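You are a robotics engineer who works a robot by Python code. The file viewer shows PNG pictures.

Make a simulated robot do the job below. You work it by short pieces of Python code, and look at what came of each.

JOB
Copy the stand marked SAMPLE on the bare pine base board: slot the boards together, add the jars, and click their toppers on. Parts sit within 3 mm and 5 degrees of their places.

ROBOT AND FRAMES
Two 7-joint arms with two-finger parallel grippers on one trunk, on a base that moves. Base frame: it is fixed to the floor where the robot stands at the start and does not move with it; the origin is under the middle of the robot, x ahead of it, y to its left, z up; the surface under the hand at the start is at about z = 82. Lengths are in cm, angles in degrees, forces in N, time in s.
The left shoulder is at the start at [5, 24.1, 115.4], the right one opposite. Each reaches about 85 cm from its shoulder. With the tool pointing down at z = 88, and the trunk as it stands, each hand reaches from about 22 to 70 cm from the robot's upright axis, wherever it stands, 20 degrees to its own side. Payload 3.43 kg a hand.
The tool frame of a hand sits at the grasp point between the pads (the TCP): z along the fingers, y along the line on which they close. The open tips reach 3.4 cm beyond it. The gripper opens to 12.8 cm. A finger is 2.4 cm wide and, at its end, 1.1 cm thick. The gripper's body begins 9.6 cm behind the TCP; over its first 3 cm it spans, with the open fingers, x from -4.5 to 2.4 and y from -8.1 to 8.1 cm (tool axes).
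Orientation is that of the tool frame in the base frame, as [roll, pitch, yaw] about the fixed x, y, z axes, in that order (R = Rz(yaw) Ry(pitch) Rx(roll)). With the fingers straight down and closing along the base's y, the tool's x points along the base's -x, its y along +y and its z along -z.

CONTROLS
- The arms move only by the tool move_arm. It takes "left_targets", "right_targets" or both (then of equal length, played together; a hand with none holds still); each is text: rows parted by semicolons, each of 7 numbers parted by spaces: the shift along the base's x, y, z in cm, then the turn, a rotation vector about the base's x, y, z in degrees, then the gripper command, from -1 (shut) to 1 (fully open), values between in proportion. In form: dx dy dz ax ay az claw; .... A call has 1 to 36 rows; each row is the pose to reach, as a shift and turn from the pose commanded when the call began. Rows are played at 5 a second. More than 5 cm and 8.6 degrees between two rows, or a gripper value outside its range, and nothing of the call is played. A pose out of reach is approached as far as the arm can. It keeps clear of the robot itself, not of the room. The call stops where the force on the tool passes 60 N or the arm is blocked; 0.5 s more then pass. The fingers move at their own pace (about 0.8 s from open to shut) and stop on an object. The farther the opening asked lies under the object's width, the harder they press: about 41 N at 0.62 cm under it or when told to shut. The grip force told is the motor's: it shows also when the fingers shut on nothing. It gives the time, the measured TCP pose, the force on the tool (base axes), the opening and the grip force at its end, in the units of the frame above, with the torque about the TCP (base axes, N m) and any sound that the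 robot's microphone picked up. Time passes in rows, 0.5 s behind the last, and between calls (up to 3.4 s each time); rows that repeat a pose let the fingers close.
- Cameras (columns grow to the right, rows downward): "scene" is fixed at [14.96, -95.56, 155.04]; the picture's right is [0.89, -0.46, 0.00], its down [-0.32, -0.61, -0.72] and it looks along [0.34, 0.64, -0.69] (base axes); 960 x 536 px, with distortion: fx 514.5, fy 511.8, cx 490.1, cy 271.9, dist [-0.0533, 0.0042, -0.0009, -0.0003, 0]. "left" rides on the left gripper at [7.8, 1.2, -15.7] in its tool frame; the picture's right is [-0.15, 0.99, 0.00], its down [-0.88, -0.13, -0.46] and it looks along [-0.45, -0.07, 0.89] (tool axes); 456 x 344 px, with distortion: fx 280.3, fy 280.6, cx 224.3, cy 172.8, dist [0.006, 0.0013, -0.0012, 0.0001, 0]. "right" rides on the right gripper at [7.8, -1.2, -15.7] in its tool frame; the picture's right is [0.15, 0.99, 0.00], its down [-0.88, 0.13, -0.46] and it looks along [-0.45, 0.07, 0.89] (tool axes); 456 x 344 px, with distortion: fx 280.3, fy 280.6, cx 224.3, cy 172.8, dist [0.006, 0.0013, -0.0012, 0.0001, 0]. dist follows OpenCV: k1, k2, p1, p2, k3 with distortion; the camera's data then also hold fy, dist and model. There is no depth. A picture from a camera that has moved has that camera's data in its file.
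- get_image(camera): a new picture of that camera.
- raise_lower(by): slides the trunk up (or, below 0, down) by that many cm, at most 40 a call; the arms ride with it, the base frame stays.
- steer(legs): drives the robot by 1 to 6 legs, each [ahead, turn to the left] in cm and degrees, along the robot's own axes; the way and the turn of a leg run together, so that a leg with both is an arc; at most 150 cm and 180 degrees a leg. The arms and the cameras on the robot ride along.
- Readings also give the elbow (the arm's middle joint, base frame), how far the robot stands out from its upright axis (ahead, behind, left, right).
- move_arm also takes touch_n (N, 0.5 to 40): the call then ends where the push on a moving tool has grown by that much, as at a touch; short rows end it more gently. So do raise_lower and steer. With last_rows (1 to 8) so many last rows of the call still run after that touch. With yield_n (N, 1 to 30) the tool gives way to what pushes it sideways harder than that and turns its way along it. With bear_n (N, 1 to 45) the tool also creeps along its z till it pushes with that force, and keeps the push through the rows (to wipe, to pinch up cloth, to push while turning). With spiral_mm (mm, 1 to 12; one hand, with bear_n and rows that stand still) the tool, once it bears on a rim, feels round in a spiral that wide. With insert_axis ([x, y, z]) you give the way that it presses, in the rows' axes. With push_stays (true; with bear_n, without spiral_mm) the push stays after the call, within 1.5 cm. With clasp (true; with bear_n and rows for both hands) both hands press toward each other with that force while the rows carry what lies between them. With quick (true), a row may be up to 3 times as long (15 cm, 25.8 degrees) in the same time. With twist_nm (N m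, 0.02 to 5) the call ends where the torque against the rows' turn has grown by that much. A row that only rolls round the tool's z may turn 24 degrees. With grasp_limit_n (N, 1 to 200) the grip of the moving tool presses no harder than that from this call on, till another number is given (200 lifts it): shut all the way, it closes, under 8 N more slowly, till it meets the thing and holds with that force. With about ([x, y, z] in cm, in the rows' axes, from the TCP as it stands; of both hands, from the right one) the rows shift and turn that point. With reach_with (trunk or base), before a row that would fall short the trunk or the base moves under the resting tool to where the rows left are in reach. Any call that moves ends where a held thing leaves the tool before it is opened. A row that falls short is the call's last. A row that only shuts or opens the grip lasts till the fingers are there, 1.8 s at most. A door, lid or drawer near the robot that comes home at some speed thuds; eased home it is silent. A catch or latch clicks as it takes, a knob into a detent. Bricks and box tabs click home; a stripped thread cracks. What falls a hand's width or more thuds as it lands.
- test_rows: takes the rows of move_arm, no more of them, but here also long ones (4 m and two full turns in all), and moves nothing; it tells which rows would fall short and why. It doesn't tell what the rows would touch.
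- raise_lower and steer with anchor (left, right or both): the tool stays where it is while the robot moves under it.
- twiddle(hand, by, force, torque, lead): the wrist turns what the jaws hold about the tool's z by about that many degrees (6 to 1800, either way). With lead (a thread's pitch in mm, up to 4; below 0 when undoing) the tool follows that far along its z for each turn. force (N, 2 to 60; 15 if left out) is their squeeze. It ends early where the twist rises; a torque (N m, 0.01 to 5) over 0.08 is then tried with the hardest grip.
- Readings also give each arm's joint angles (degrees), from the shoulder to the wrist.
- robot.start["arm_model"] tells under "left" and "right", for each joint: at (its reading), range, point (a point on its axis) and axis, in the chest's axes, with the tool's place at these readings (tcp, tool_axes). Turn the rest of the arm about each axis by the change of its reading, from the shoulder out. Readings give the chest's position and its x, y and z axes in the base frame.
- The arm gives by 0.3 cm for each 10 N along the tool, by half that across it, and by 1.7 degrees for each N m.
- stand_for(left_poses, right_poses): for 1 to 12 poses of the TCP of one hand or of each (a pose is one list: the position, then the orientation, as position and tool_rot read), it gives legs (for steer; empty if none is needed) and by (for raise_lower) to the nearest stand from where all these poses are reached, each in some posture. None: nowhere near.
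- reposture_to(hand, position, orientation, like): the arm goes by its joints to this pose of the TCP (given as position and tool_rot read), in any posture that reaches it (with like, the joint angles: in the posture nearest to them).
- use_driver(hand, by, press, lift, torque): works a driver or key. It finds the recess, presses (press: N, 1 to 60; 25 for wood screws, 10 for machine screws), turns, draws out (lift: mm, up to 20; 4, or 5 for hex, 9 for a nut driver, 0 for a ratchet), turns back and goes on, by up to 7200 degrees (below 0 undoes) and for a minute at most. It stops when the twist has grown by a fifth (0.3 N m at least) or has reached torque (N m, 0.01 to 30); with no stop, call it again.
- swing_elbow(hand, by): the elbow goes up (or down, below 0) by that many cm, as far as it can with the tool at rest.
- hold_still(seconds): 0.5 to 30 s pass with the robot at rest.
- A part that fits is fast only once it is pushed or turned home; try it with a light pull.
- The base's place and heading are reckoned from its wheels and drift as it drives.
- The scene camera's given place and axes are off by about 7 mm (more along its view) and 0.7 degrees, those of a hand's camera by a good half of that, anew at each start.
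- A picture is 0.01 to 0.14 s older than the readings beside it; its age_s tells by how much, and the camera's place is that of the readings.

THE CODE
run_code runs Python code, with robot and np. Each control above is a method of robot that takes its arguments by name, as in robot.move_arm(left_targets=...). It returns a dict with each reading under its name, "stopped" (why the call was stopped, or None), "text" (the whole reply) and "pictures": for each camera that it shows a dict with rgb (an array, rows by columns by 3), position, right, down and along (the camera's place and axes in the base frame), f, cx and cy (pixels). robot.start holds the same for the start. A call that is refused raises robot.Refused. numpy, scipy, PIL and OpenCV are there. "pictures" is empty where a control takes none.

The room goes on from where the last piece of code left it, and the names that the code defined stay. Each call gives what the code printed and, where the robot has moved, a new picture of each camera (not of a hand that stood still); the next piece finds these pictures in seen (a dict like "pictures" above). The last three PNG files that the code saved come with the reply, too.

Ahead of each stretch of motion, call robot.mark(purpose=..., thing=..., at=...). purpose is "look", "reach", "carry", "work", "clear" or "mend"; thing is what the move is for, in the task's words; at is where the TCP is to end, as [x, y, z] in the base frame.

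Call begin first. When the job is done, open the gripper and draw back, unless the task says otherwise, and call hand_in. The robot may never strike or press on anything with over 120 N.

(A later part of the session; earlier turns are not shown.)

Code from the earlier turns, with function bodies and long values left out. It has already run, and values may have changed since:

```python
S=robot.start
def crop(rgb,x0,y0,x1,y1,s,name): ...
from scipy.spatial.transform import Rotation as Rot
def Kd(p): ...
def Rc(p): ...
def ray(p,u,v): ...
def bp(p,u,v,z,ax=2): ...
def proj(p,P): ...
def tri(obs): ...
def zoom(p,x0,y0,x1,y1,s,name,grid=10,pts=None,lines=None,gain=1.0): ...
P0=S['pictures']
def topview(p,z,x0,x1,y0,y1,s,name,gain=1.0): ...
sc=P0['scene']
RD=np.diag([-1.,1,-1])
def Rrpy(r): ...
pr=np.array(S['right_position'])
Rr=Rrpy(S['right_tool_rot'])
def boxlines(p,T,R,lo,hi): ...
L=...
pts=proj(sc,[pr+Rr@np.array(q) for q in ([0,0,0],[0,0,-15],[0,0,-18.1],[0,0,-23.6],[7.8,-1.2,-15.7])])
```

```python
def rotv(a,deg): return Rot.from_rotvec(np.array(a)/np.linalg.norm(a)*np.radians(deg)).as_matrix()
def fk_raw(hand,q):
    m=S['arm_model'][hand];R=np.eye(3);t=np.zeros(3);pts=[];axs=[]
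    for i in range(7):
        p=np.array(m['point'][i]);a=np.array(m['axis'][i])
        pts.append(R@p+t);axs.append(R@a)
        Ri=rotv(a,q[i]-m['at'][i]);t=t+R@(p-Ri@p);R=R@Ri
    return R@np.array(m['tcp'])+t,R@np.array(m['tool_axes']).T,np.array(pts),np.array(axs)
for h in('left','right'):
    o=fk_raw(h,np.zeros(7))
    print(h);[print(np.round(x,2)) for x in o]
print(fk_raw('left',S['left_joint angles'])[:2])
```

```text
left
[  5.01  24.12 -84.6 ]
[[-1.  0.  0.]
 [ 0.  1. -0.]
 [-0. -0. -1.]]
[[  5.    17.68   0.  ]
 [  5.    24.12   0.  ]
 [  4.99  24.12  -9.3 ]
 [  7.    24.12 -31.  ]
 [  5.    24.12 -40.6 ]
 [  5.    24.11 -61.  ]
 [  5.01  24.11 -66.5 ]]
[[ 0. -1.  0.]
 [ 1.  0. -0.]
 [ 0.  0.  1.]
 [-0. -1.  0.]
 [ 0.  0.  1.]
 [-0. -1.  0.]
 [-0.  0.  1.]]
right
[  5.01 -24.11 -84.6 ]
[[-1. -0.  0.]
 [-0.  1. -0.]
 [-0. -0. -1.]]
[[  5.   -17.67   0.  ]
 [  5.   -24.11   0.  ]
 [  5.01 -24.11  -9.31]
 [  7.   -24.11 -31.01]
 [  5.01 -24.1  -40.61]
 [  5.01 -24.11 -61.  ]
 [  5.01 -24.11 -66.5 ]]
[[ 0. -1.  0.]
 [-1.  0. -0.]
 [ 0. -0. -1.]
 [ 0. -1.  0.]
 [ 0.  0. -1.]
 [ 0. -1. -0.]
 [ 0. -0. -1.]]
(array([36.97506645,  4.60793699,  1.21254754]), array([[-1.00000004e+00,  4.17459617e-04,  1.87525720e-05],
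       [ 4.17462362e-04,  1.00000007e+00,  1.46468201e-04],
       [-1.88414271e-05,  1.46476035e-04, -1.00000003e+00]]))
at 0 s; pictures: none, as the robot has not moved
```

```python
LO=np.array([r[0] for r in S['arm_model']['left']['range']]);HI=np.array([r[1] for r in S['arm_model']['left']['range']])
def Rx(a): return rotv([1,0,0],a)
def Ry(a): return rotv([0,1,0],a)
def Rz(a): return rotv([0,0,1],a)
_q4=np.linspace(8,160,600);_w=np.array([np.array([2,0,-31.])+Ry(-a)@np.array([-2,0,-30.]) for a in _q4]);_d=np.linalg.norm(_w,axis=1)
wrap=lambda a:(a+180)%360-180
def ik_all(T,R,stand,n=72):
    xr,yr,hd,zc=stand
    Rb=Rz(hd);c=np.array([xr,yr,zc])
    Tc=Rb.T@(np.array(T,float)-c);Rt=Rb.T@R
    sh=np.array([5,24.12,0]);W=Tc-23.6*Rt[:,2]-sh;d=np.linalg.norm(W)
    if d>_d.max() or d<_d.min(): return np.zeros((0,7)),np.zeros((0,3)),d
    q4=np.interp(-d,-_d,_q4);w0=np.array([2,0,-31.])+Ry(-q4)@np.array([-2,0,-30.])
    R0=Rot.align_vectors([W],[w0])[0]
    Rs=(Rot.from_rotvec(np.outer(np.linspace(0,2*np.pi,n,endpoint=False),W/d))*R0)
    M=Rs.as_matrix();el=(M@np.array([2,0,-31.])+sh)@Rb.T+c
    e=Rs.as_euler('YXZ',degrees=True)
    Mw=np.transpose(M@Ry(-q4),(0,2,1))@(Rt@RD.T)
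    w=Rot.from_matrix(Mw).as_euler('ZYZ',degrees=True)
    out=[];els=[]
    for a in (np.c_[-e[:,0],e[:,1],e[:,2]],np.c_[-e[:,0]+180,180-e[:,1],e[:,2]+180]):
        for b in (np.c_[w[:,0],-w[:,1],w[:,2]],np.c_[w[:,0]+180,w[:,1],w[:,2]+180]):
            out.append(wrap(np.c_[a,np.full(n,q4),b]));els.append(el)
    Q=np.vstack(out);E=np.vstack(els)
    ok=((Q>=LO)&(Q<=HI)).all(1)
    return Q[ok],E[ok],d
def margin(Q): return np.minimum(Q-LO,HI-Q).min(1) if len(Q) else np.array([-1])
def Rt(yaw,lean=0,az=0):
    # tool down, camera on the side -x turned by yaw; then leaned so that the fingers point toward azimuth az
    return rotv([np.sin(np.radians(az)),-np.cos(np.radians(az)),0],lean)@Rz(yaw)@RD
import warnings;warnings.filterwarnings('ignore')
keys={'end2':([80,17,96],Rt(0,50,0)),'end1':([75,17,96],Rt(0,50,0)),
 'sign':([70,17,87],Rt(90,0)),'dark':([45,17,88],Rt(90)),'darkup':([45,17,100],Rt(90)),
 'jarB':([77.5,5,90],Rt(0,40,0)),'jarF':([44.5,-7,92],Rt(0)),'top':([48.5,-18,86],Rt(0)),
 'e_far':([48,-69,97],Rt(-90,50,-90)),'e_near':([48,-47,97],Rt(-90,50,-90)),
 'rail':([55,-58,89],Rt(-90)),'rail2':([42,-58,100],Rt(-90)),'signp':([48,-58,106],Rt(-90)),'jarfar':([52,-66,105],Rt(-90)),'jarfarT':([45,-66,103],Rt(0,40,0)),'jarnearT':([45,-50,90],Rt(0,40,0))}
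print(list(keys))
for st in [(0,-18,-90,115.4),(3,-18,-90,115.4),(6,-18,-90,115.4),(3,-18,-90,122),(3,-24,-75,120),(5,-28,-60,120),(8,-32,-45,120),(3,-15,-90,120)]:
    res=[ik_all(T,R,st) for T,R in keys.values()]
    print(st,' '.join(f"{k}:{margin(r[0]).max():.0f}/{r[2]:.0f}" for k,r in zip(keys,res)))
```

```text
['end2', 'end1', 'sign', 'dark', 'darkup', 'jarB', 'jarF', 'top', 'e_far', 'e_near', 'rail', 'rail2', 'signp', 'jarfar', 'jarfarT', 'jarnearT']
(0, -18, -90, 115.4) end2:39/55 end1:34/52 sign:11/61 dark:34/45 darkup:22/46 jarB:42/48 jarF:7/26 top:6/26 e_far:31/37 e_near:4/25 rail:36/47 rail2:31/40 signp:26/45 jarfar:27/53 jarfarT:14/44 jarnearT:12/29
(3, -18, -90, 115.4) end2:37/53 end1:29/50 sign:33/59 dark:34/44 darkup:23/45 jarB:39/46 jarF:2/24 top:0/23 e_far:26/35 e_near:-1/22 rail:36/45 rail2:31/39 signp:27/43 jarfar:23/51 jarfarT:12/43 jarnearT:11/28
(6, -18, -90, 115.4) end2:33/51 end1:27/48 sign:36/57 dark:33/43 darkup:23/43 jarB:37/43 jarF:-1/22 top:-1/20 e_far:23/33 e_near:-1/19 rail:35/43 rail2:30/38 signp:27/42 jarfar:24/50 jarfarT:13/43 jarnearT:11/28
(3, -18, -90, 122) end2:38/54 end1:35/51 sign:29/60 dark:36/45 darkup:30/44 jarB:30/47 jarF:4/24 top:5/25 e_far:29/36 e_near:2/24 rail:40/46 rail2:30/38 signp:33/41 jarfar:24/50 jarfarT:17/43 jarnearT:13/30
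(3, -24, -75, 120) end2:40/53 end1:32/50 sign:37/59 dark:38/44 darkup:20/43 jarB:50/46 jarF:1/23 top:2/24 e_far:28/36 e_near:0/23 rail:39/45 rail2:32/38 signp:24/42 jarfar:27/51 jarfarT:18/43 jarnearT:15/30
(5, -28, -60, 120) end2:45/51 end1:39/48 sign:46/57 dark:42/42 darkup:32/41 jarB:43/44 jarF:-1/21 top:0/23 e_far:31/37 e_near:0/23 rail:40/47 rail2:35/40 signp:31/44 jarfar:30/52 jarfarT:24/46 jarnearT:19/32
(8, -32, -45, 120) end2:44/49 end1:44/46 sign:39/55 dark:38/40 darkup:36/39 jarB:40/43 jarF:-1/20 top:-1/22 e_far:35/39 e_near:1/23 rail:39/48 rail2:38/42 signp:33/45 jarfar:31/54 jarfarT:18/48 jarnearT:21/34
(3, -15, -90, 120) end2:39/52 end1:32/48 sign:39/57 dark:39/42 darkup:26/41 jarB:47/45 jarF:-1/22 top:2/24 e_far:34/38 e_near:3/24 rail:38/48 rail2:27/41 signp:30/44 jarfar:24/53 jarfarT:16/46 jarnearT:16/32
at 0 s; pictures: none, as the robot has not moved
```

```python
keys={'look':([45,-50,112],Rt(0,20,0)),'end2':([79,17,92],Rt(0,55,0)),'endup':([60,10,103],Rt(0,55,0)),
 'e_far':([48,-69,91],Rt(-90,55,-90)),'e_near':([48,-47,91],Rt(-90,55,-90)),'e_nearup':([48,-47,97],Rt(-90,55,-90)),
 'railA':([65,17,88],Rt(90,10,90)),'railAp':([55,-58,89],Rt(-90,10,-90)),'railAp2':([42,-58,89],Rt(90,10,90)),'railB':([65,17,88],Rt(-90,10,90)),'railBp':([42,-58,89],Rt(-90,10,90)),
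 'div':([50,17,88],Rt(90)),'divp':([48,-54,89],Rt(0)),
 'sign':([70,18,87],Rt(90,55,90)),'signp':([48,-57,103],Rt(90,55,90)),'signv':([70,18,87],Rt(90,15,90)),'signvp':([48,-57,103],Rt(90,15,90)),
 'jarB':([77.5,5,90],Rt(0,40,0)),'jarF':([44.5,-7,93],Rt(0)),'top':([48.5,-18,86],Rt(0)),
 'jarfar':([52,-66,105],Rt(0)),'jarfarT':([45,-66,102],Rt(0,40,0)),'jarnearT':([45,-50,91],Rt(0,40,0)),'jarnearTu':([45,-50,99],Rt(0,40,0))}
def st_from_sh(sx,sy,hd,z):
    c=np.array([sx,sy])-Rz(hd)[:2,:2]@np.array([5,24.12]);return (c[0],c[1],hd,z)
sts=[st_from_sh(27,-24,h,z) for h in(-75,-60,-50) for z in (116,121)]
print([tuple(np.round(s,1).tolist()) for s in sts])
for k,(T,R) in keys.items():
    s=f'{k:10s}'
    for st in sts:
        Q,E,d=ik_all(T,R,st)
        a=margin(Q[Q[:,5]<0]).max() if len(Q) else -1;b=margin(Q[Q[:,5]>0]).max() if len(Q) else -1
        s+=f' | {a:3.0f} {b:3.0f} d{d:2.0f}'
    print(s)
def rowstr(rows): return '; '.join(' '.join(f'{v:.3f}' for v in r) for r in rows)
def virt_rows(poses,st):
    T0=np.array(S['left_position']);R0=Rrpy(S['left_tool_rot']);rows=[]
    for T,R in poses:
        Tv=Rz(-st[2])@(np.array(T)-np.array([st[0],st[1],st[3]]))+np.array(S['chest position']);Rv=Rz(-st[2])@R
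        rows.append(np.r_[Tv-T0,Rot.from_matrix(Rv@R0.T).as_rotvec(degrees=True),1])
    return rowstr(rows)
o=robot.test_rows(left_targets=virt_rows([keys[k] for k in('look','end2','endup','e_far')],sts[3]))
print(o)
```

```text
[(2.4, -25.4, -75.0, 116.0), (2.4, -25.4, -75.0, 121.0), (3.6, -31.7, -60.0, 116.0), (3.6, -31.7, -60.0, 121.0), (5.3, -35.7, -50.0, 116.0), (5.3, -35.7, -50.0, 121.0)]
look       |  18  18 d33 |  17  17 d31 |  18  18 d33 |  17  17 d31 |  22  22 d33 |  17  17 d31
end2       |  38  26 d53 |  45  28 d55 |  43  34 d53 |  37  36 d55 |  47  41 d53 |  46  43 d55
endup      |  15  11 d37 |  18  16 d37 |  23  16 d37 |  27  20 d37 |  25  21 d37 |  31  25 d37
e_far      |  27  25 d35 |  31  21 d37 |  27  25 d35 |  31  20 d37 |  27  25 d35 |  31  20 d37
e_near     |   3   3 d24 |   9   9 d27 |   3   3 d24 |   9   9 d27 |   3   3 d24 |   9   9 d27
e_nearup   |  -1  -1 d22 |   2   2 d24 |  -1  -1 d22 |   2   2 d24 |  -1  -1 d22 |   2   2 d24
railA      |  45  11 d53 |  14  14 d54 |  51  29 d53 |  48  27 d54 |  51  30 d53 |  42  36 d54
railAp     |  41  13 d41 |  43  14 d42 |  41   4 d41 |  43   3 d42 |  41   2 d41 |  43   3 d42
railAp2    |  23  30 d41 |  23  34 d42 |  23  33 d41 |  23  34 d42 |  23  33 d41 |  23  35 d42
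railB      |  11  45 d53 |  14  14 d54 |  21  51 d53 |  24  49 d54 |  27  52 d53 |  32  44 d54
railBp     |  30  23 d41 |  34  23 d42 |  33  23 d41 |  34  23 d42 |  33  23 d41 |  35  23 d42
div        |  33   7 d47 |  40   8 d48 |  39  11 d47 |  46  10 d48 |  43  17 d47 |  50  20 d48
divp       |  30  30 d37 |  32  32 d38 |  30  30 d37 |  32  32 d38 |  30  30 d37 |  32  32 d38
sign       |  42  43 d51 |  40  41 d53 |  49  42 d51 |  49  47 d53 |  54  43 d51 |  54  49 d53
signp      |   0   2 d56 |   4   5 d57 |  -1  -1 d56 |  -1  -1 d57 |  -1  -1 d56 |  -1  -1 d57
signv      |  50  17 d56 |  42  22 d57 |  48  36 d56 |  37  35 d57 |  43  37 d56 |  37  44 d57
signvp     |   9  17 d45 |  11  20 d45 |   9  20 d45 |  11  24 d45 |  10  23 d45 |  11  25 d45
jarB       |  47  41 d46 |  51  38 d47 |  49  46 d46 |  44  44 d47 |  45  45 d46 |  41  37 d47
jarF       |   4   4 d24 |   4   4 d25 |   4   4 d24 |   4   4 d25 |   4   4 d24 |   4   4 d25
top        |   1   1 d23 |   5   5 d25 |   1   1 d23 |   5   5 d25 |   1   1 d23 |   5   5 d25
jarfar     |  24  24 d50 |  27  27 d49 |  26  26 d50 |  31  31 d49 |  29  29 d50 |  32  32 d49
jarfarT    |  17  17 d42 |  20  20 d42 |  22  22 d42 |  23  23 d42 |  26  26 d42 |  24  24 d42
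jarnearT   |   9   9 d27 |  11  13 d29 |   9   9 d27 |  11  13 d29 |   9   9 d27 |  10  13 d29
jarnearTu  |   7   7 d26 |   8   8 d26 |   7   7 d26 |   8   8 d26 |   7   7 d26 |   8   8 d26
{'stopped': None, 'text': 'left hand would fall short: row 2, 3, 4 (row 2: joint 4 at its end (1 is at the shoulder); short by 65.7 cm and 31.0 degrees; another posture of the arm reaches the last pose; with reach_with the robot looks for a place from which the rows are in reach)', 'left hand would fall short': 'row 2, 3, 4 (row 2: joint 4 at its end (1 is at the shoulder); short by 65.7 cm and 31.0 degrees; another posture of the arm reaches the last pose; with reach_with the robot looks for a place from which the rows are in reach)', 'pictures': {}}
at 0 s; pictures: scene
```

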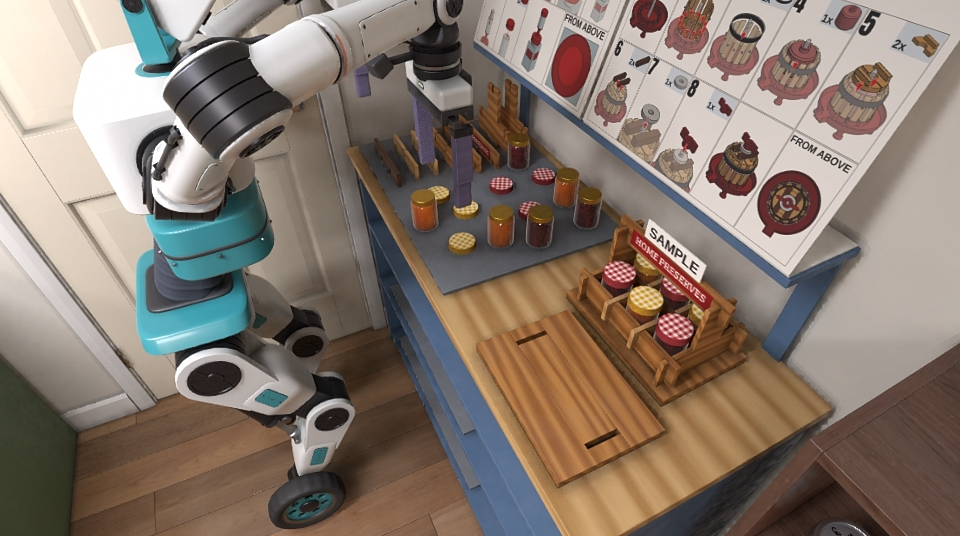

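```python
keys.update({'signL':([70,19,87],Rt(90,30,-90)),'signLp':([48,-56,103],Rt(90,30,-90)),'signV':([70,18,87],Rt(90)),'signVp':([48,-57,103],Rt(90)),'signV2':([70,18,87],Rt(-90)),'signVp2':([48,-57,103],Rt(-90)),
 'railV':([65,17,88],Rt(90)),'railVp':([55,-58,89],Rt(-90)),'divfar':([48,-62,95],Rt(0)),'jarFL':([44.5,-7,93],Rt(0,20,180)),'jarFLp':([52,-50,103],Rt(0,20,180))})
sts=[st_from_sh(26.5,y,h,z) for y,h,z in((-14,-80,115.4),(-14,-80,121),(-14,-68,115.4),(-14,-68,121),(-9,-68,121),(-14,-55,121))]
print([tuple(np.round(s,1).tolist()) for s in sts])
for k,(T,R) in keys.items():
    s=f'{k:10s}'
    for st in sts:
        Q,E,d=ik_all(T,R,st)
        a=margin(Q[Q[:,5]<0]).max() if len(Q) else -1;b=margin(Q[Q[:,5]>0]).max() if len(Q) else -1
        s+=f' | {a:3.0f} {b:3.0f} d{d:2.0f}'
    print(s)
```

```text
[(1.9, -13.3, -80.0, 115.4), (1.9, -13.3, -80.0, 121.0), (2.3, -18.4, -68.0, 115.4), (2.3, -18.4, -68.0, 121.0), (2.3, -13.4, -68.0, 121.0), (3.9, -23.7, -55.0, 121.0)]
look       |  14  14 d42 |  19  19 d40 |  19  19 d42 |  21  21 d40 |  23  23 d44 |  27  27 d40
end2       |  38  24 d46 |  43  26 d48 |  44  36 d46 |  47  33 d48 |  44  32 d45 |  49  36 d48
endup      |  11  11 d28 |  11  11 d28 |  11  11 d28 |  11  11 d28 |   3   3 d24 |  11  11 d28
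e_far      |  46  30 d43 |  51  25 d45 |  46  31 d43 |  51  24 d45 |  63  28 d49 |  51  25 d45
e_near     |  10  10 d28 |  16  16 d30 |  10  10 d28 |  16  16 d30 |  22  22 d33 |  16  16 d30
e_nearup   |   7   7 d26 |  10  10 d28 |   7   7 d26 |  10  10 d28 |  16  16 d30 |  10  10 d28
railA      |  50  19 d47 |  51  17 d48 |  54  24 d47 |  51  30 d48 |  46  26 d45 |  42  27 d48
railAp     |  43  18 d49 |  48  18 d50 |  42   8 d49 |  47   9 d50 |  46  13 d54 |  46   9 d50
railAp2    |  13  30 d51 |  12  33 d51 |  13  30 d51 |  12  34 d51 |   4  33 d56 |  12  34 d51
railB      |  19  50 d47 |  17  51 d48 |  21  54 d47 |  21  51 d48 |  24  46 d45 |  27  42 d48
railBp     |  30  13 d51 |  33  12 d51 |  30  13 d51 |  34  12 d51 |  33   4 d56 |  34  12 d51
div        |  36  10 d39 |  38  11 d40 |  36  10 d39 |  38  13 d40 |  29  12 d36 |  38  17 d40
divp       |  33  33 d45 |  39  39 d46 |  37  37 d45 |  39  39 d46 |  40  40 d51 |  41  41 d46
sign       |  39  41 d48 |  40  43 d50 |  48  42 d48 |  47  47 d50 |  46  46 d49 |  45  46 d50
signp      |  -1  -1 d66 |  -1  -1 d66 |  -1  -1 d66 |  -1  -1 d66 |  -1  -1 d71 |  -1  -1 d66
signv      |  55  26 d51 |  50  26 d52 |  51  30 d51 |  43  37 d52 |  40  35 d50 |  41  36 d52
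signvp     |  13  14 d55 |  13  20 d54 |   5  16 d55 |   4  21 d54 |   8  17 d58 |   2  23 d54
jarB       |  41  40 d41 |  45  34 d43 |  41  41 d41 |  43  37 d43 |  38  31 d41 |  40  33 d43
jarF       |  -1  -1 d19 |  -1  -1 d20 |  -1  -1 d19 |  -1  -1 d20 |  -1  -1 d19 |  -1  -1 d20
top        |   1   1 d23 |   5   5 d25 |   1   1 d23 |   5   5 d25 |   8   8 d26 |   5   5 d25
jarfar     |  23  23 d59 |  25  25 d58 |  21  21 d59 |  26  26 d58 |  -1  -1 d63 |  28  28 d58
jarfarT    |  19  19 d52 |  22  22 d52 |  21  21 d52 |  23  23 d52 |  25  25 d57 |  22  22 d52
jarnearT   |  16  16 d37 |  19  19 d38 |  21  21 d37 |  20  20 d38 |  23  23 d43 |  21  22 d38
jarnearTu  |  16  16 d36 |  16  16 d36 |  18  18 d36 |  20  20 d36 |  20  20 d41 |  23  23 d36
signL      |  -1  -1 d63 |  -1  -1 d64 |  -1  -1 d63 |  -1  -1 d64 |  22  22 d60 |  -1  -1 d64
signLp     |  15  33 d38 |  18  31 d37 |  15  33 d38 |  18  31 d37 |  16  42 d41 |  18  31 d37
signV      |  36  15 d54 |  13  13 d55 |  42  28 d54 |  48  27 d55 |  46  35 d52 |  38  39 d55
signVp     |  11  25 d49 |  10  28 d48 |   7  27 d49 |   8  31 d48 |   4  31 d53 |   8  34 d48
signV2     |  14  36 d54 |  13  13 d55 |  25  42 d54 |  25  48 d55 |  25  46 d52 |  33  41 d55
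signVp2    |  25  11 d49 |  28  10 d48 |  27   7 d49 |  31   8 d48 |  31   4 d53 |  34   8 d48
railV      |  37  12 d50 |  45  11 d50 |  45  25 d50 |  50  26 d50 |  49  28 d47 |  45  31 d50
railVp     |  35  18 d52 |  40  20 d53 |  36   9 d52 |  39  10 d53 |  39  14 d57 |  40   6 d53
divfar     |  31  31 d53 |  34  34 d53 |  31  31 d53 |  36  36 d53 |  35  35 d57 |  36  36 d53
jarFL      |   9   9 d27 |  10  10 d28 |   9   9 d27 |  10  10 d28 |   8   8 d27 |  10  10 d28
jarFLp     |  27  27 d50 |  25  25 d49 |  23  23 d50 |  28  28 d49 |  28  28 d53 |  30  30 d49
at 0 s; pictures: none, as the robot has not moved
```

```python
LOG=[]
def show(o):
    keys=['t','stopped','left_position','left_tool_rot','left_ft_force','left_moment','left_finger_gap','left_finger_force','left_joint angles','left_elbow','robot x, y, heading','chest position']
    print(' | '.join(f"{k.replace('left_','')}: {o.get(k)}" for k in keys if k in o))
    ex=[k for k in o if k not in S and k not in keys]
    for k in ex: print('  ',k,':',o[k])
    LOG.append(o);globals()['last']=o
robot.mark(purpose='reach',thing='stand beside the bench, for the boards and the base board',at=[20,-51,121.5])
o=robot.raise_lower(by=5);show(o)
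o=robot.steer(legs=[[0,-94]]);show(o);print(o['text'])
```

```text
t: 1.4 | stopped: None | position: [36.97, 4.6, 121.62] | tool_rot: [179.9, -0.1, -180.0] | ft_force: [-0.3, -0.6, -0.2] | moment: [0.01, 0.0, 0.0] | finger_gap: 12.79 | finger_force: 0.1 | joint angles: [111.5, 16.9, -69.2, 92.9, 114.1, -114.3, 85.1] | elbow: [32.9, 31.44, 132.11] | robot x, y, heading: [0.22, -0.21, -0.0] | chest position: [0.04, 0.07, 120.32]
t: 5.6 | stopped: None | position: [3.07, -37.06, 121.53] | tool_rot: [180.0, 0.0, 87.8] | ft_force: [0.3, -0.4, 0.3] | moment: [-0.01, -0.01, 0.03] | finger_gap: 12.79 | finger_force: 0.0 | joint angles: [111.5, 16.9, -69.2, 92.9, 114.0, -114.4, 85.1] | elbow: [30.2, -34.09, 132.29] | robot x, y, heading: [0.23, 0.22, -92.1] | chest position: [0.04, 0.07, 120.33]
t: 5.6
left_position: [3.07, -37.06, 121.53]
left_tool_rot: [180.0, 0.0, 87.8]
left_ft_force: [0.3, -0.4, 0.3]
left_moment: [-0.01, -0.01, 0.03]
left_finger_gap: 12.79
left_finger_force: 0.0
left_joint angles: [111.5, 16.9, -69.2, 92.9, 114.0, -114.4, 85.1]
left_elbow: [30.2, -34.09, 132.29]
right_position: [-32.96, -39.32, 117.89]
right_tool_rot: [179.8, 0.1, 87.7]
right_ft_force: [-0.1, 0.4, -0.2]
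right_moment: [0.04, 0.0, 0.01]
right_finger_gap: 12.8
right_finger_force: 0.1
right_joint angles: [-22.3, 131.6, 38.7, 100.7, -51.0, 91.1, -146.8]
right_elbow: [-46.96, -12.91, 139.89]
trunk travel left (down, up): [-37.5, 2.6]
robot x, y, heading: [0.23, 0.22, -92.1]
stands out: [45.2, 28.0, 37.8, 54.0]
chest position: [0.04, 0.07, 120.33]
chest axes: [[-0.0392, -0.9992, 0.0001], [0.9992, -0.0392, 0.0002], [-0.0002, 0.0001, 1.0]]
at 6 s; pictures: scene, right, left
```

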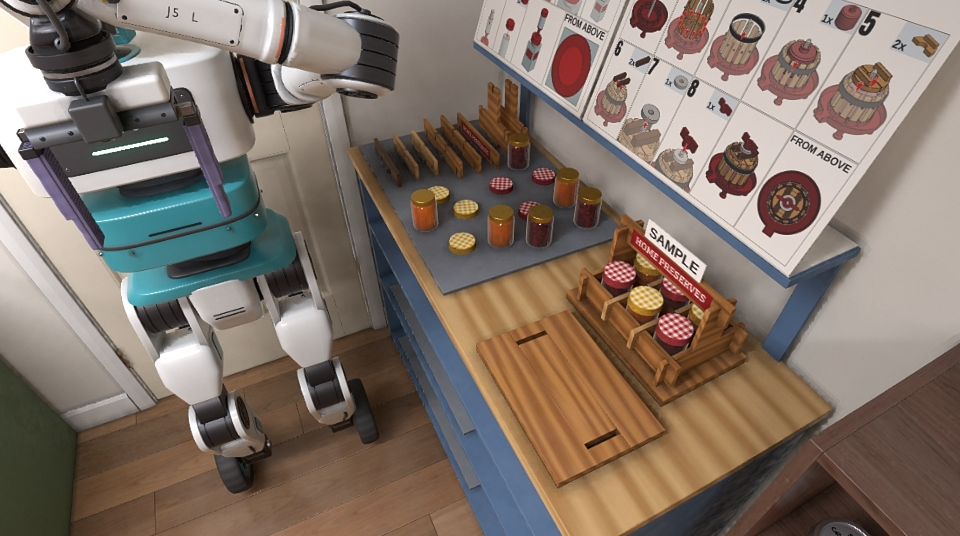

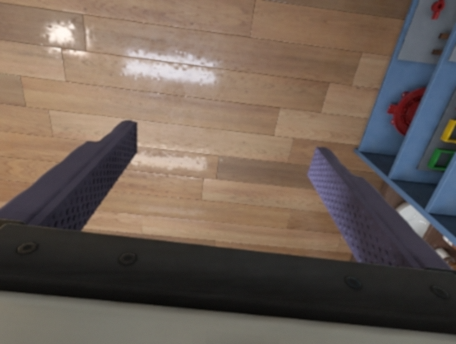

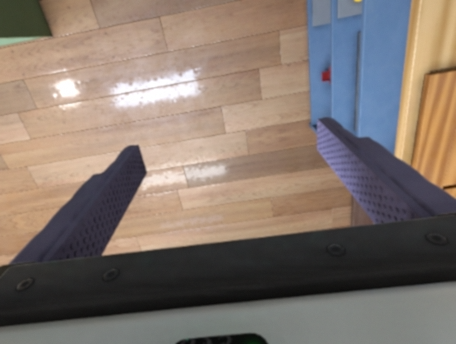

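```python
SC1=seen['scene']
zoom(SC1,360,70,560,210,6,'a.png',gain=1.3)
o=robot.steer(legs=[[18.8,21]]);show(o)
```

```text
t: 7.6 | stopped: None | position: [18.73, -51.84, 121.44] | tool_rot: [180.0, 0.1, 108.7] | ft_force: [-0.5, -0.5, -0.4] | moment: [0.01, -0.01, -0.04] | finger_gap: 12.79 | finger_force: 0.1 | joint angles: [111.4, 16.9, -69.2, 92.9, 114.0, -114.3, 85.2] | elbow: [42.93, -39.41, 131.97] | robot x, y, heading: [2.68, -18.18, -71.4] | chest position: [2.62, -18.19, 120.35]
at 8 s; pictures: scene, right, left, a.png
```

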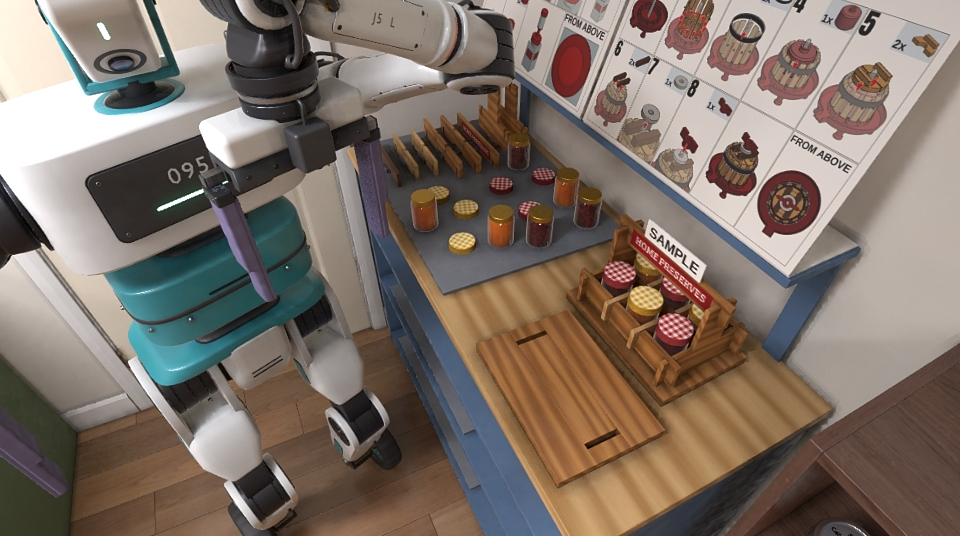

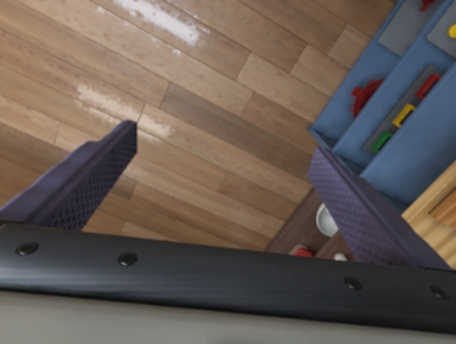

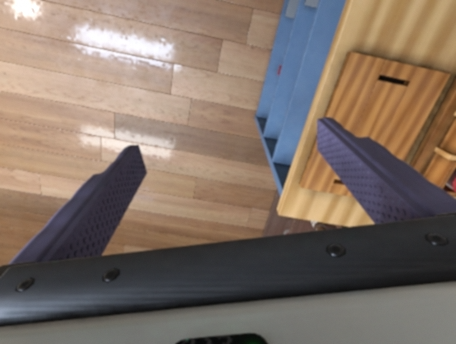

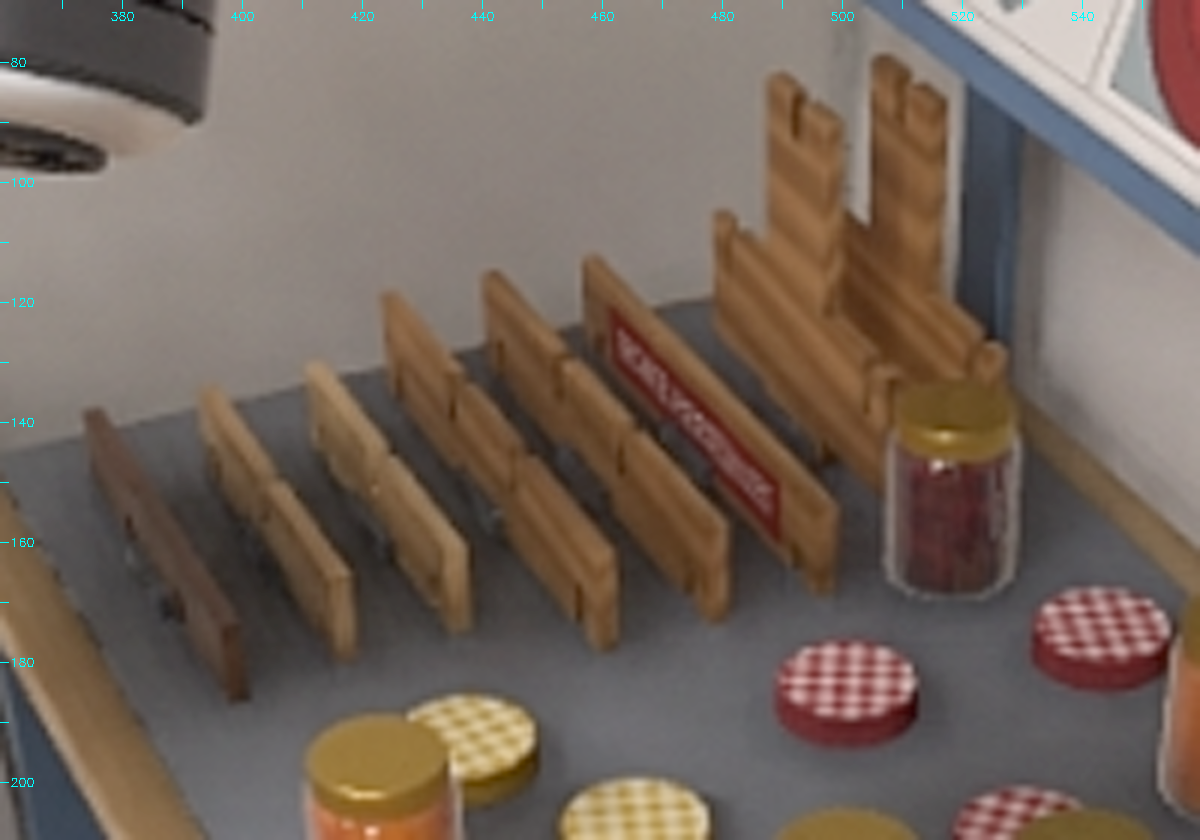

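```python
from scipy.interpolate import PchipInterpolator
from scipy.spatial.transform import Slerp
STAND=(2.62,-18.19,-71.4,120.35)
def meas(o=None):
    o=o or last
    return np.array(o['left_position']),Rrpy(o['left_tool_rot'])
CMD=list(meas());GRIP=1.0
def gv(gap): return float(np.clip(gap/12.8*2-1,-1,1))
def path(wps,start=None,step=4.5,astep=7.8,ease=True,g0=None):
    # wps: (T,R,grip); smooth path through them, cut in rows
    T0,R0=start or CMD
    pts=[(np.array(T0,float),R0,GRIP if g0 is None else g0)]+[(np.array(w[0],float),w[1],w[2]) for w in wps]
    s=[0]
    for a,b in zip(pts,pts[1:]):
        s.append(s[-1]+max(np.linalg.norm(b[0]-a[0])/step,np.degrees(Rot.from_matrix(b[1]@a[1].T).magnitude())/astep,0.3))
    s=np.array(s);Pi=PchipInterpolator(s,np.array([p[0] for p in pts]));Si=Slerp(s,Rot.from_matrix([p[1] for p in pts]))
    ss=np.linspace(0,s[-1],800);P=Pi(ss);Rr=Si(ss)
    dl=np.maximum(np.linalg.norm(np.diff(P,axis=0),axis=1)/step,np.degrees((Rr[1:]*Rr[:-1].inv()).magnitude())/astep)+1e-9
    L=np.r_[0,np.cumsum(dl)];tot=L[-1]
    n=int(np.ceil(tot+(1 if ease and tot>1.2 else 0)-1e-6));n=max(n,1)
    w=np.ones(n)
    if ease and n>2: w[0]=w[-1]=0.5
    u=np.interp(np.cumsum(w)/w.sum()*tot,L,ss);u=np.clip(u,0,s[-1])
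    return [(Pi(a),Si(a).as_matrix(),float(np.interp(a,s,[p[2] for p in pts]))) for a in u]
def torows(poses,start=None):
    T0,R0=start or CMD
    return rowstr([np.r_[T-T0,Rot.from_matrix(R@R0.T).as_rotvec(degrees=True),g] for T,R,g in poses])
def test(poses):
    if len(poses)>36:
        idx=np.unique(np.round(np.linspace(0,len(poses)-1,36)).astype(int));poses=[poses[i] for i in idx]
    t=robot.test_rows(left_targets=torows(poses))['text'];print('TEST',len(poses),t);return t
PICS=[]
def play(poses,keep=True,**kw):
    global CMD,GRIP
    o=robot.move_arm(left_targets=torows(poses),**kw);show(o)
    if o['stopped'] is None and not any(k in kw for k in('bear_n','yield_n','spiral_mm')):
        CMD=[np.array(poses[-1][0]),poses[-1][1]]
    else: CMD=list(meas(o))
    GRIP=poses[-1][2]
    T,R=meas(o);print('   meas-target',np.round(T-poses[-1][0],2),np.round(Rot.from_matrix(R@poses[-1][1].T).as_rotvec(degrees=True),2))
    return o
def snap(name=''):
    p=robot.get_image(camera='left')['pictures']['left'];p=dict(p);p['name']=name;p['T'],p['R']=meas();p['cmd']=[CMD[0].copy(),CMD[1].copy()];p['gap']=last['left_finger_gap'];p['q']=last['left_joint angles']
    PICS.append(p);print('pic',len(PICS)-1,name);return p
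snap('after drive')
look1=([46,-56.5,105],Rt(0,22,0),1)
p1=path([look1]);test(p1)
p2=path([look1,([58,-35,110],Rt(0,5,0),1),([58,-5,108],Rt(0,5,0),1),([60,17,100],Rt(0,45,0),1),([79,17,91],Rt(0,55,0),1)]);test(p2)
```

```text
pic 0 after drive
TEST 11 every row is in reach
TEST 34 left hand would fall short: row 24, 25, 26, 27, 28, 29, 30, 31, 32, 33, 34 (row 24: joint 2, 6 at its end (1 is at the shoulder); short by 4.4 cm and 6.0 degrees; another posture of the arm reaches the last pose; with reach_with the robot looks for a place from which the rows are in reach)
at 8 s; pictures: scene
```

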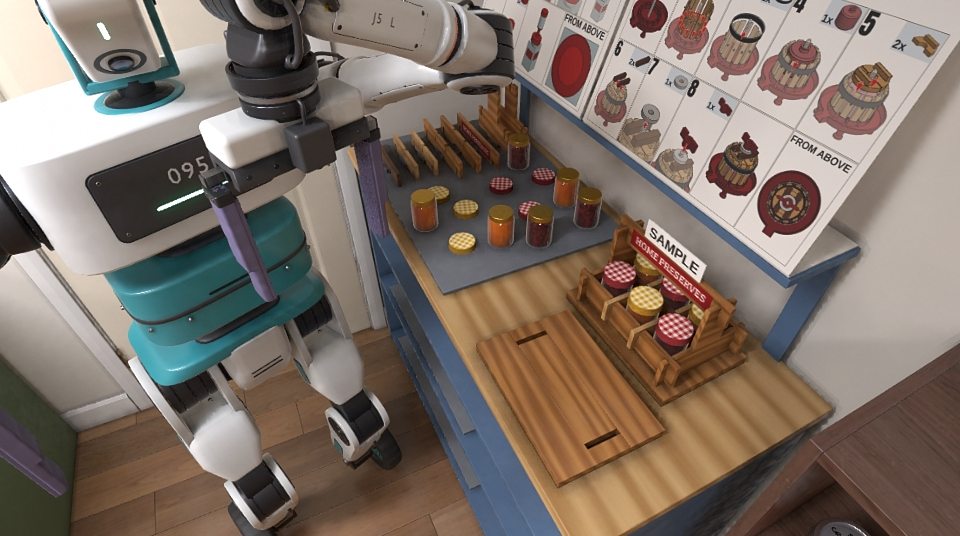

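```python
np.set_printoptions(suppress=True,linewidth=200,precision=2)
def best_chain(poses,st=None,q0=None,fam=None,n=120,maxjump=25):
    st=st or STAND
    layers=[]
    for T,R,*_ in poses:
        Q,E,d=ik_all(T,R,st,n)
        if fam is not None and len(Q):
            k=fam(Q);Q=Q[k];E=E[k]
        if len(Q)==0: print('no ik',T,d);return None
        m=np.minimum(Q-LO,HI-Q);m[:,3]+=20
        layers.append((Q,E,(np.exp(-m/15)).sum(1)*10))
    c=layers[0][2].copy() if q0 is None else layers[0][2]+((layers[0][0]-q0)**2).sum(1)/100;bk=[]
    for a,b in zip(layers,layers[1:]):
        D=np.abs(a[0][:,None]-b[0][None]);cost=c[:,None]+(D**2).sum(2)/100+1e4*(D.max(2)>maxjump)
        bk.append(cost.argmin(0));c=cost.min(0)+b[2]
    i=c.argmin();idx=[i]
    for b in bk[::-1]: i=b[i];idx.append(i)
    idx=idx[::-1]
    return np.array([l[0][i] for l,i in zip(layers,idx)]),np.array([l[1][i] for l,i in zip(layers,idx)]),c.min()
way=path([([58,-35,110],Rt(0,5,0),1),([58,-5,108],Rt(0,5,0),1),([60,17,100],Rt(0,45,0),1),([79,17,91],Rt(0,55,0),1)],start=look1[:2],step=2.5,astep=4)
for nm,f in dict(f1a=lambda Q:(Q[:,1]<90)&(Q[:,5]<0),f1b=lambda Q:(Q[:,1]<90)&(Q[:,5]>0),f2a=lambda Q:(Q[:,1]>90)&(Q[:,5]<0),f2b=lambda Q:(Q[:,1]>90)&(Q[:,5]>0)).items():
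    r=best_chain(way,fam=f)
    if r: 
        print(nm,r[2])
        for i in range(0,len(way),6): print(way[i][0].round(),r[0][i].round(),r[1][i].round())
```

```text
f1a 10940.503136411904
[ 47. -56. 105.] [ 114.   44. -109.  100.   89.  -97.  123.] [ 53. -30. 129.]
[ 55. -44. 109.] [  89.   71.  -67.  108.   85. -115.  105.] [ 58. -17. 121.]
[ 58. -30. 110.] [ 103.  -15.   75.  118. -107.  -96.  -35.] [ 31. -45. 128.]
[ 58. -15. 109.] [ 114.    4.   74.  126. -113.  -84.  -61.] [ 40. -40. 134.]
[ 58.  -0. 107.] [ 122.   31.   65.  125. -104.  -79.  -91.] [ 50. -30. 135.]
[ 59.  14. 103.] [ 129.   66.   59.  118.  -71.  -94. -118.] [ 57. -14. 128.]
[66. 17. 96.] [ 125.   78.   78.  107.  -46.  -91. -123.] [ 57.  -9. 123.]
[79. 17. 91.] [ 129.   81.   89.   83.  -41.  -69. -121.] [ 57.  -7. 122.]
f1b 11312.256800186393
[ 47. -56. 105.] [ 117.   43. -113.  100.  -90.   95.  -57.] [ 53. -29. 130.]
[ 55. -44. 109.] [112.  72. -94. 108. -90. 107. -75.] [ 58. -16. 124.]
[ 58. -30. 110.] [ 96. -12.  69. 118.  77. 103. 143.] [ 32. -46. 124.]
[ 58. -15. 109.] [114.   4.  74. 126.  67.  84. 119.] [ 40. -40. 134.]
[ 58.  -0. 107.] [122.  31.  65. 125.  76.  79.  89.] [ 50. -30. 135.]
[ 59.  14. 103.] [134.  65.  56. 118. 107.  91.  61.] [ 57. -13. 129.]
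[66. 17. 96.] [125.  78.  78. 107. 134.  91.  57.] [ 57.  -9. 123.]
[79. 17. 91.] [129.  81.  89.  83. 139.  69.  59.] [ 57.  -7. 122.]
no ik [ 58.02  -2.58 107.65] 31.913067077447266
no ik [ 58.02  -2.58 107.65] 31.913067077447266
at 8 s; pictures: none, as the robot has not moved
```

```python
def vtest(wps,dh=0,shift=(0,0,0),verbose=True):
    # dry run as though the base were turned by dh and shifted
    c=np.array([STAND[0],STAND[1],STAND[3]]);out=[]
    for T,R,*_ in wps:
        out.append((Rz(-dh)@(np.array(T,float)-c-np.array(shift))+c,Rz(-dh)@R,1))
    t=robot.test_rows(left_targets=torows(out))['text']
    t=t.replace('left hand would fall short: ','').replace('(1 is at the shoulder)','').replace('; with reach_with the robot looks for a place from which the rows are in reach','')
    if verbose: print(dh,shift,t)
    return t
A=[look1,([56,-38,101],Rt(0,5,0)),([62,-20,99],Rt(0,0,0)),([65,0,99],Rt(0,15,0)),([66,12,98],Rt(0,40,0)),([72,17,93],Rt(0,55,0)),([79,17,91],Rt(0,55,0)),([79,17,94],Rt(0,55,0)),([66,14,100],Rt(0,45,0)),
   ([64,5,101],Rt(-20,35,-20)),([62,-10,102],Rt(-55,35,-55)),([58,-25,102],Rt(-80,45,-80)),([50,-45,98],Rt(-90,55,-90)),([48,-69,95],Rt(-90,55,-90)),([48,-69,91],Rt(-90,55,-90))]
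for dh in (0,15,30,-15,-30):
    vtest(A,dh);vtest(A,dh,(0,0,2.5))
```

```text
0 (0, 0, 0) row 4, 5, 6, 7, 8, 9, 10, 11, 12, 13, 14 (row 4: joint 2, 6 at its end ; short by 3.3 cm and 3.0 degrees; another posture of the arm reaches the last pose)
0 (0, 0, 2.5) row 4, 5, 6, 7, 8, 9, 10, 11, 12, 13, 15 (row 4: joint 2 at its end ; short by 5.3 cm and 4.0 degrees; another posture of the arm reaches the last pose)
15 (0, 0, 0) row 9, 10, 11, 12, 14, 15 (row 9: joint 2, 7 at its end ; short by 1.3 cm and 1.0 degrees; another posture of the arm reaches the last pose)
15 (0, 0, 2.5) row 10, 11, 14, 15 (row 10: joint 2, 7 at its end ; short by 5.0 cm and 12.0 degrees; another posture of the arm reaches the last pose)
30 (0, 0, 0) every row is in reach
30 (0, 0, 2.5) every row is in reach
-15 (0, 0, 0) row 4, 5, 6, 7, 8, 9, 10, 11, 12, 13, 14 (row 4: joint 2, 6 at its end ; short by 18.8 cm and 15.0 degrees; another posture of the arm reaches the last pose)
-15 (0, 0, 2.5) row 4, 5, 6, 7, 8, 9, 10, 11, 12, 13, 14 (row 4: joint 2 at its end ; short by 20.1 cm and 16.0 degrees; another posture of the arm reaches the last pose)
-30 (0, 0, 0) row 1, 2, 3, 4, 5, 6, 7, 8, 9, 10, 11, 12, 13, 14 (row 1: joint 3, 6 at its end ; short by 5.6 cm and 12.0 degrees; another posture of the arm reaches the last pose)
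-30 (0, 0, 2.5) row 3, 4, 5, 6, 7, 8, 9, 10, 11, 12, 13, 14 (row 3: joint 2 at its end ; short by 17.2 cm and 5.0 degrees; another posture of the arm reaches the last pose)
at 8 s; pictures: scene
```

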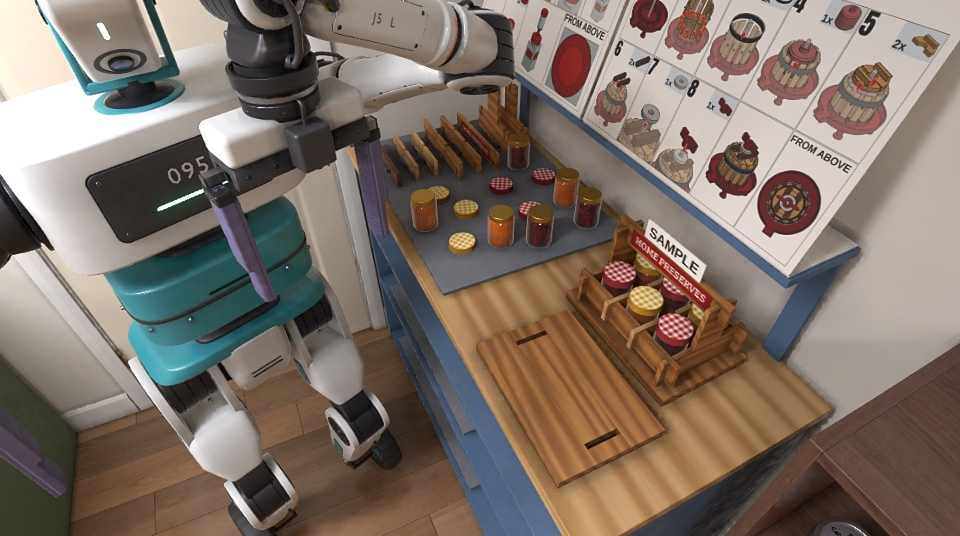

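```python
import time,re
def stest(wps,sx,sy,hd,z=122.5,verbose=False):
    st=st_from_sh(sx,sy,hd,z)
    return vtest(wps,hd-STAND[2],(st[0]-STAND[0],st[1]-STAND[1],z-STAND[3]),verbose)
def short(t):
    if t.startswith('every'): return 'ok'
    m=re.search(r'\(row (\d+): (.*?);',t);n=len(t.split('(')[0].split(','))
    return f"r{m.group(1)}x{n}:{m.group(2).replace('joint ','j').replace(' at its end ','')[:12]}" if m else t[:40]
def rail(y0,y1,x0=65,x1=55,z1=89):
    f=lambda a:y0+(y1-y0)*a
    return [look1,([56,-38,101],Rt(y0*.3)),([62,-20,99],Rt(y0*.6)),([62,0,98],Rt(y0*.9)),([x0,17,97],Rt(y0)),([x0,17,88],Rt(y0)),([x0,17,96],Rt(y0)),([62,0,99],Rt(f(.25))),([61,-20,100],Rt(f(.5))),([57,-38,z1+10],Rt(f(.8))),([x1,-58,z1+8],Rt(y1)),([x1,-58,z1],Rt(y1))]
CY={'end':A,'r+-':rail(90,-90),'r--':rail(-90,-90),'r++':rail(90,90),'d+0':rail(90,0,50,48),'d-0':rail(-90,0,50,48),'s++':rail(90,90,70,48,100),'s--':rail(-90,-90,70,48,100)}
t0=time.time()
for sx,sy,hd in [(26.5,-14.5,-71),(26,-14,-55),(24,-12,-55),(26,-14,-42),(24,-14,-42),(24,-18,-42),(24,-14,-30)]:
    print(sx,sy,hd,np.round(st_from_sh(sx,sy,hd,0)[:2],1),{k:short(stest(w,sx,sy,hd)) for k,w in CY.items()},round(time.time()-t0))
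```

```text
26.5 -14.5 -71 [  2.1 -17.6] {'end': 'r4x10:j2', 'r+-': 'ok', 'r--': 'ok', 'r++': 'r12x1:j1, 2, 7', 'd+0': 'r5x4:j2', 'd-0': 'r5x4:j2', 's++': 'r11x2:j2, 7', 's--': 'ok'} 4
26 -14 -55 [  3.4 -23.7] {'end': 'r9x5:j2', 'r+-': 'ok', 'r--': 'ok', 'r++': 'r10x3:j7', 'd+0': 'r11x2:j1, 2', 'd-0': 'r11x2:j1, 2', 's++': 'r10x3:j7', 's--': 'ok'} 9
24 -12 -55 [  1.4 -21.7] {'end': 'r9x3:j2', 'r+-': 'ok', 'r--': 'ok', 'r++': 'r10x2:j3, 7', 'd+0': 'r11x2:j1, 2', 'd-0': 'r11x2:j1, 2', 's++': 'r12x1:j3, 7', 's--': 'ok'} 14
26 -14 -42 [  6.1 -28.6] {'end': 'ok', 'r+-': 'ok', 'r--': 'ok', 'r++': 'r10x2:j3, 7', 'd+0': 'ok', 'd-0': 'ok', 's++': 'ok', 's--': 'ok'} 16
24 -14 -42 [  4.1 -28.6] {'end': 'ok', 'r+-': 'ok', 'r--': 'ok', 'r++': 'ok', 'd+0': 'ok', 'd-0': 'ok', 's++': 'ok', 's--': 'ok'} 18
24 -18 -42 [  4.1 -32.6] {'end': 'ok', 'r+-': 'ok', 'r--': 'ok', 'r++': 'ok', 'd+0': 'ok', 'd-0': 'ok', 's++': 'r12x1:j3, 7', 's--': 'ok'} 20
24 -14 -30 [  7.6 -32.4] {'end': 'ok', 'r+-': 'ok', 'r--': 'ok', 'r++': 'ok', 'd+0': 'ok', 'd-0': 'ok', 's++': 'ok', 's--': 'ok'} 22
at 8 s; pictures: scene
```

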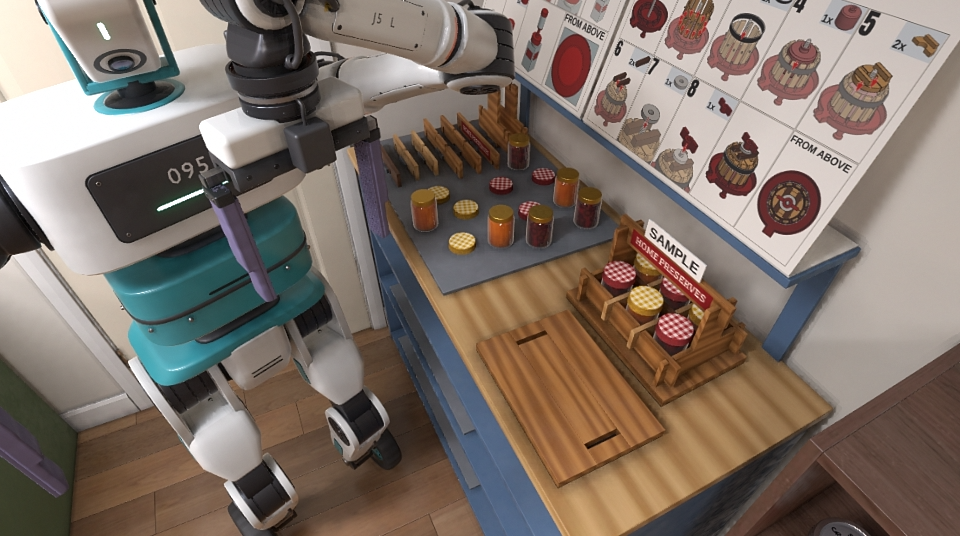

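```python
def jarT(px,py,qy,lean=40,yw=0,pz=90):
    R=lambda a,l=lean:Rt(a,l,a)
    return [look1,([58,-38,101],R(-20,20)),([64,min(py,-20),99],R(-10,30)),([68,py,97],R(0)),([px,py,pz],R(0)),([px,py,pz+2],R(0)),([68,py,100],R(0)),([66,-26,101],R(-20)),([56,-40,102],R(-25)),([45,qy,101],R(yw)),([45,qy,92],R(yw)),([40,qy,104],R(0))]
def jarV(px,py,qy,lean=0,az=180,yw=0,pz=92):
    R=lambda a:Rt(a,lean,az+a)
    return [look1,([56,-38,101],R(0)),([max(px,54),(py-38)/2,100],R(0)),([px,py,99],R(0)),([px,py,pz],R(0)),([px,py,101],R(0)),([max(px,54),(py-38)/2,102],R(0)),([54,-40,104],R(yw)),([52,qy,103],R(yw)),([52,qy,94],R(yw)),([52,qy,104],R(yw))]
CJ={'T1':jarT(77.5,5,-66,yw=20),'T1b':jarT(77.5,5,-66,yw=-20),'T2':jarT(77.5,-14,-58),'T3':jarT(77.5,-23,-50,yw=20),'T3b':jarT(77.5,-23,-50,yw=-20),
    'V1':jarV(57,-20,-66,yw=20),'V1b':jarV(57,-20,-66,yw=-20),'V2':jarV(44.5,-7,-50,20,180,20),'V3':jarV(48.5,-18,-66,10,180,0,86),'e_near':A[:-3]+[([50,-40,98],Rt(-90,55,-90)),([48,-47,95],Rt(-90,55,-90)),([48,-47,91],Rt(-90,55,-90))],
    'r42':rail(90,-90,60,42),'dark':rail(-90,-90,45,48),'dark2':rail(90,-90,45,48)}
for sx,sy,hd in [(26,-14,-42),(26,-16,-42),(25.3,-15,-36),(24,-14,-42),(24,-18,-42),(25,-17,-30)]:
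    print(sx,sy,hd,np.round(st_from_sh(sx,sy,hd,0)[:2],1),{k:short(stest(w,sx,sy,hd)) for k,w in CJ.items()})
```

```text
26 -14 -42 [  6.1 -28.6] {'T1': 'r10x3:the arm woul', 'T1b': 'ok', 'T2': 'ok', 'T3': 'ok', 'T3b': 'ok', 'V1': 'ok', 'V1b': 'ok', 'V2': 'ok', 'V3': 'ok', 'e_near': 'ok', 'r42': 'ok', 'dark': 'r11x2:j1, 2', 'dark2': 'r11x2:j1, 2'}
26 -16 -42 [  6.1 -30.6] {'T1': 'ok', 'T1b': 'ok', 'T2': 'ok', 'T3': 'ok', 'T3b': 'ok', 'V1': 'ok', 'V1b': 'ok', 'V2': 'ok', 'V3': 'ok', 'e_near': 'ok', 'r42': 'ok', 'dark': 'r11x2:j1, 2', 'dark2': 'r11x2:j1, 2'}
25.3 -15 -36 [  7.1 -31.6] {'T1': 'r10x3:the arm woul', 'T1b': 'ok', 'T2': 'ok', 'T3': 'ok', 'T3b': 'ok', 'V1': 'ok', 'V1b': 'ok', 'V2': 'ok', 'V3': 'ok', 'e_near': 'ok', 'r42': 'ok', 'dark': 'ok', 'dark2': 'ok'}
24 -14 -42 [  4.1 -28.6] {'T1': 'r10x2:the arm woul', 'T1b': 'ok', 'T2': 'ok', 'T3': 'ok', 'T3b': 'ok', 'V1': 'ok', 'V1b': 'ok', 'V2': 'ok', 'V3': 'ok', 'e_near': 'ok', 'r42': 'ok', 'dark': 'r11x2:j1, 2', 'dark2': 'r11x2:j1, 2'}
24 -18 -42 [  4.1 -32.6] {'T1': 'ok', 'T1b': 'ok', 'T2': 'ok', 'T3': 'ok', 'T3b': 'ok', 'V1': 'ok', 'V1b': 'ok', 'V2': 'ok', 'V3': 'ok', 'e_near': 'ok', 'r42': 'ok', 'dark': 'r11x2:j1, 2', 'dark2': 'ok'}
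25 -17 -30 [  8.6 -35.4] {'T1': 'r10x3:the arm woul', 'T1b': 'r12x1:the arm woul', 'T2': 'ok', 'T3': 'ok', 'T3b': 'ok', 'V1': 'ok', 'V1b': 'ok', 'V2': 'ok', 'V3': 'ok', 'e_near': 'ok', 'r42': 'ok', 'dark': 'ok', 'dark2': 'ok'}
at 8 s; pictures: scene
```

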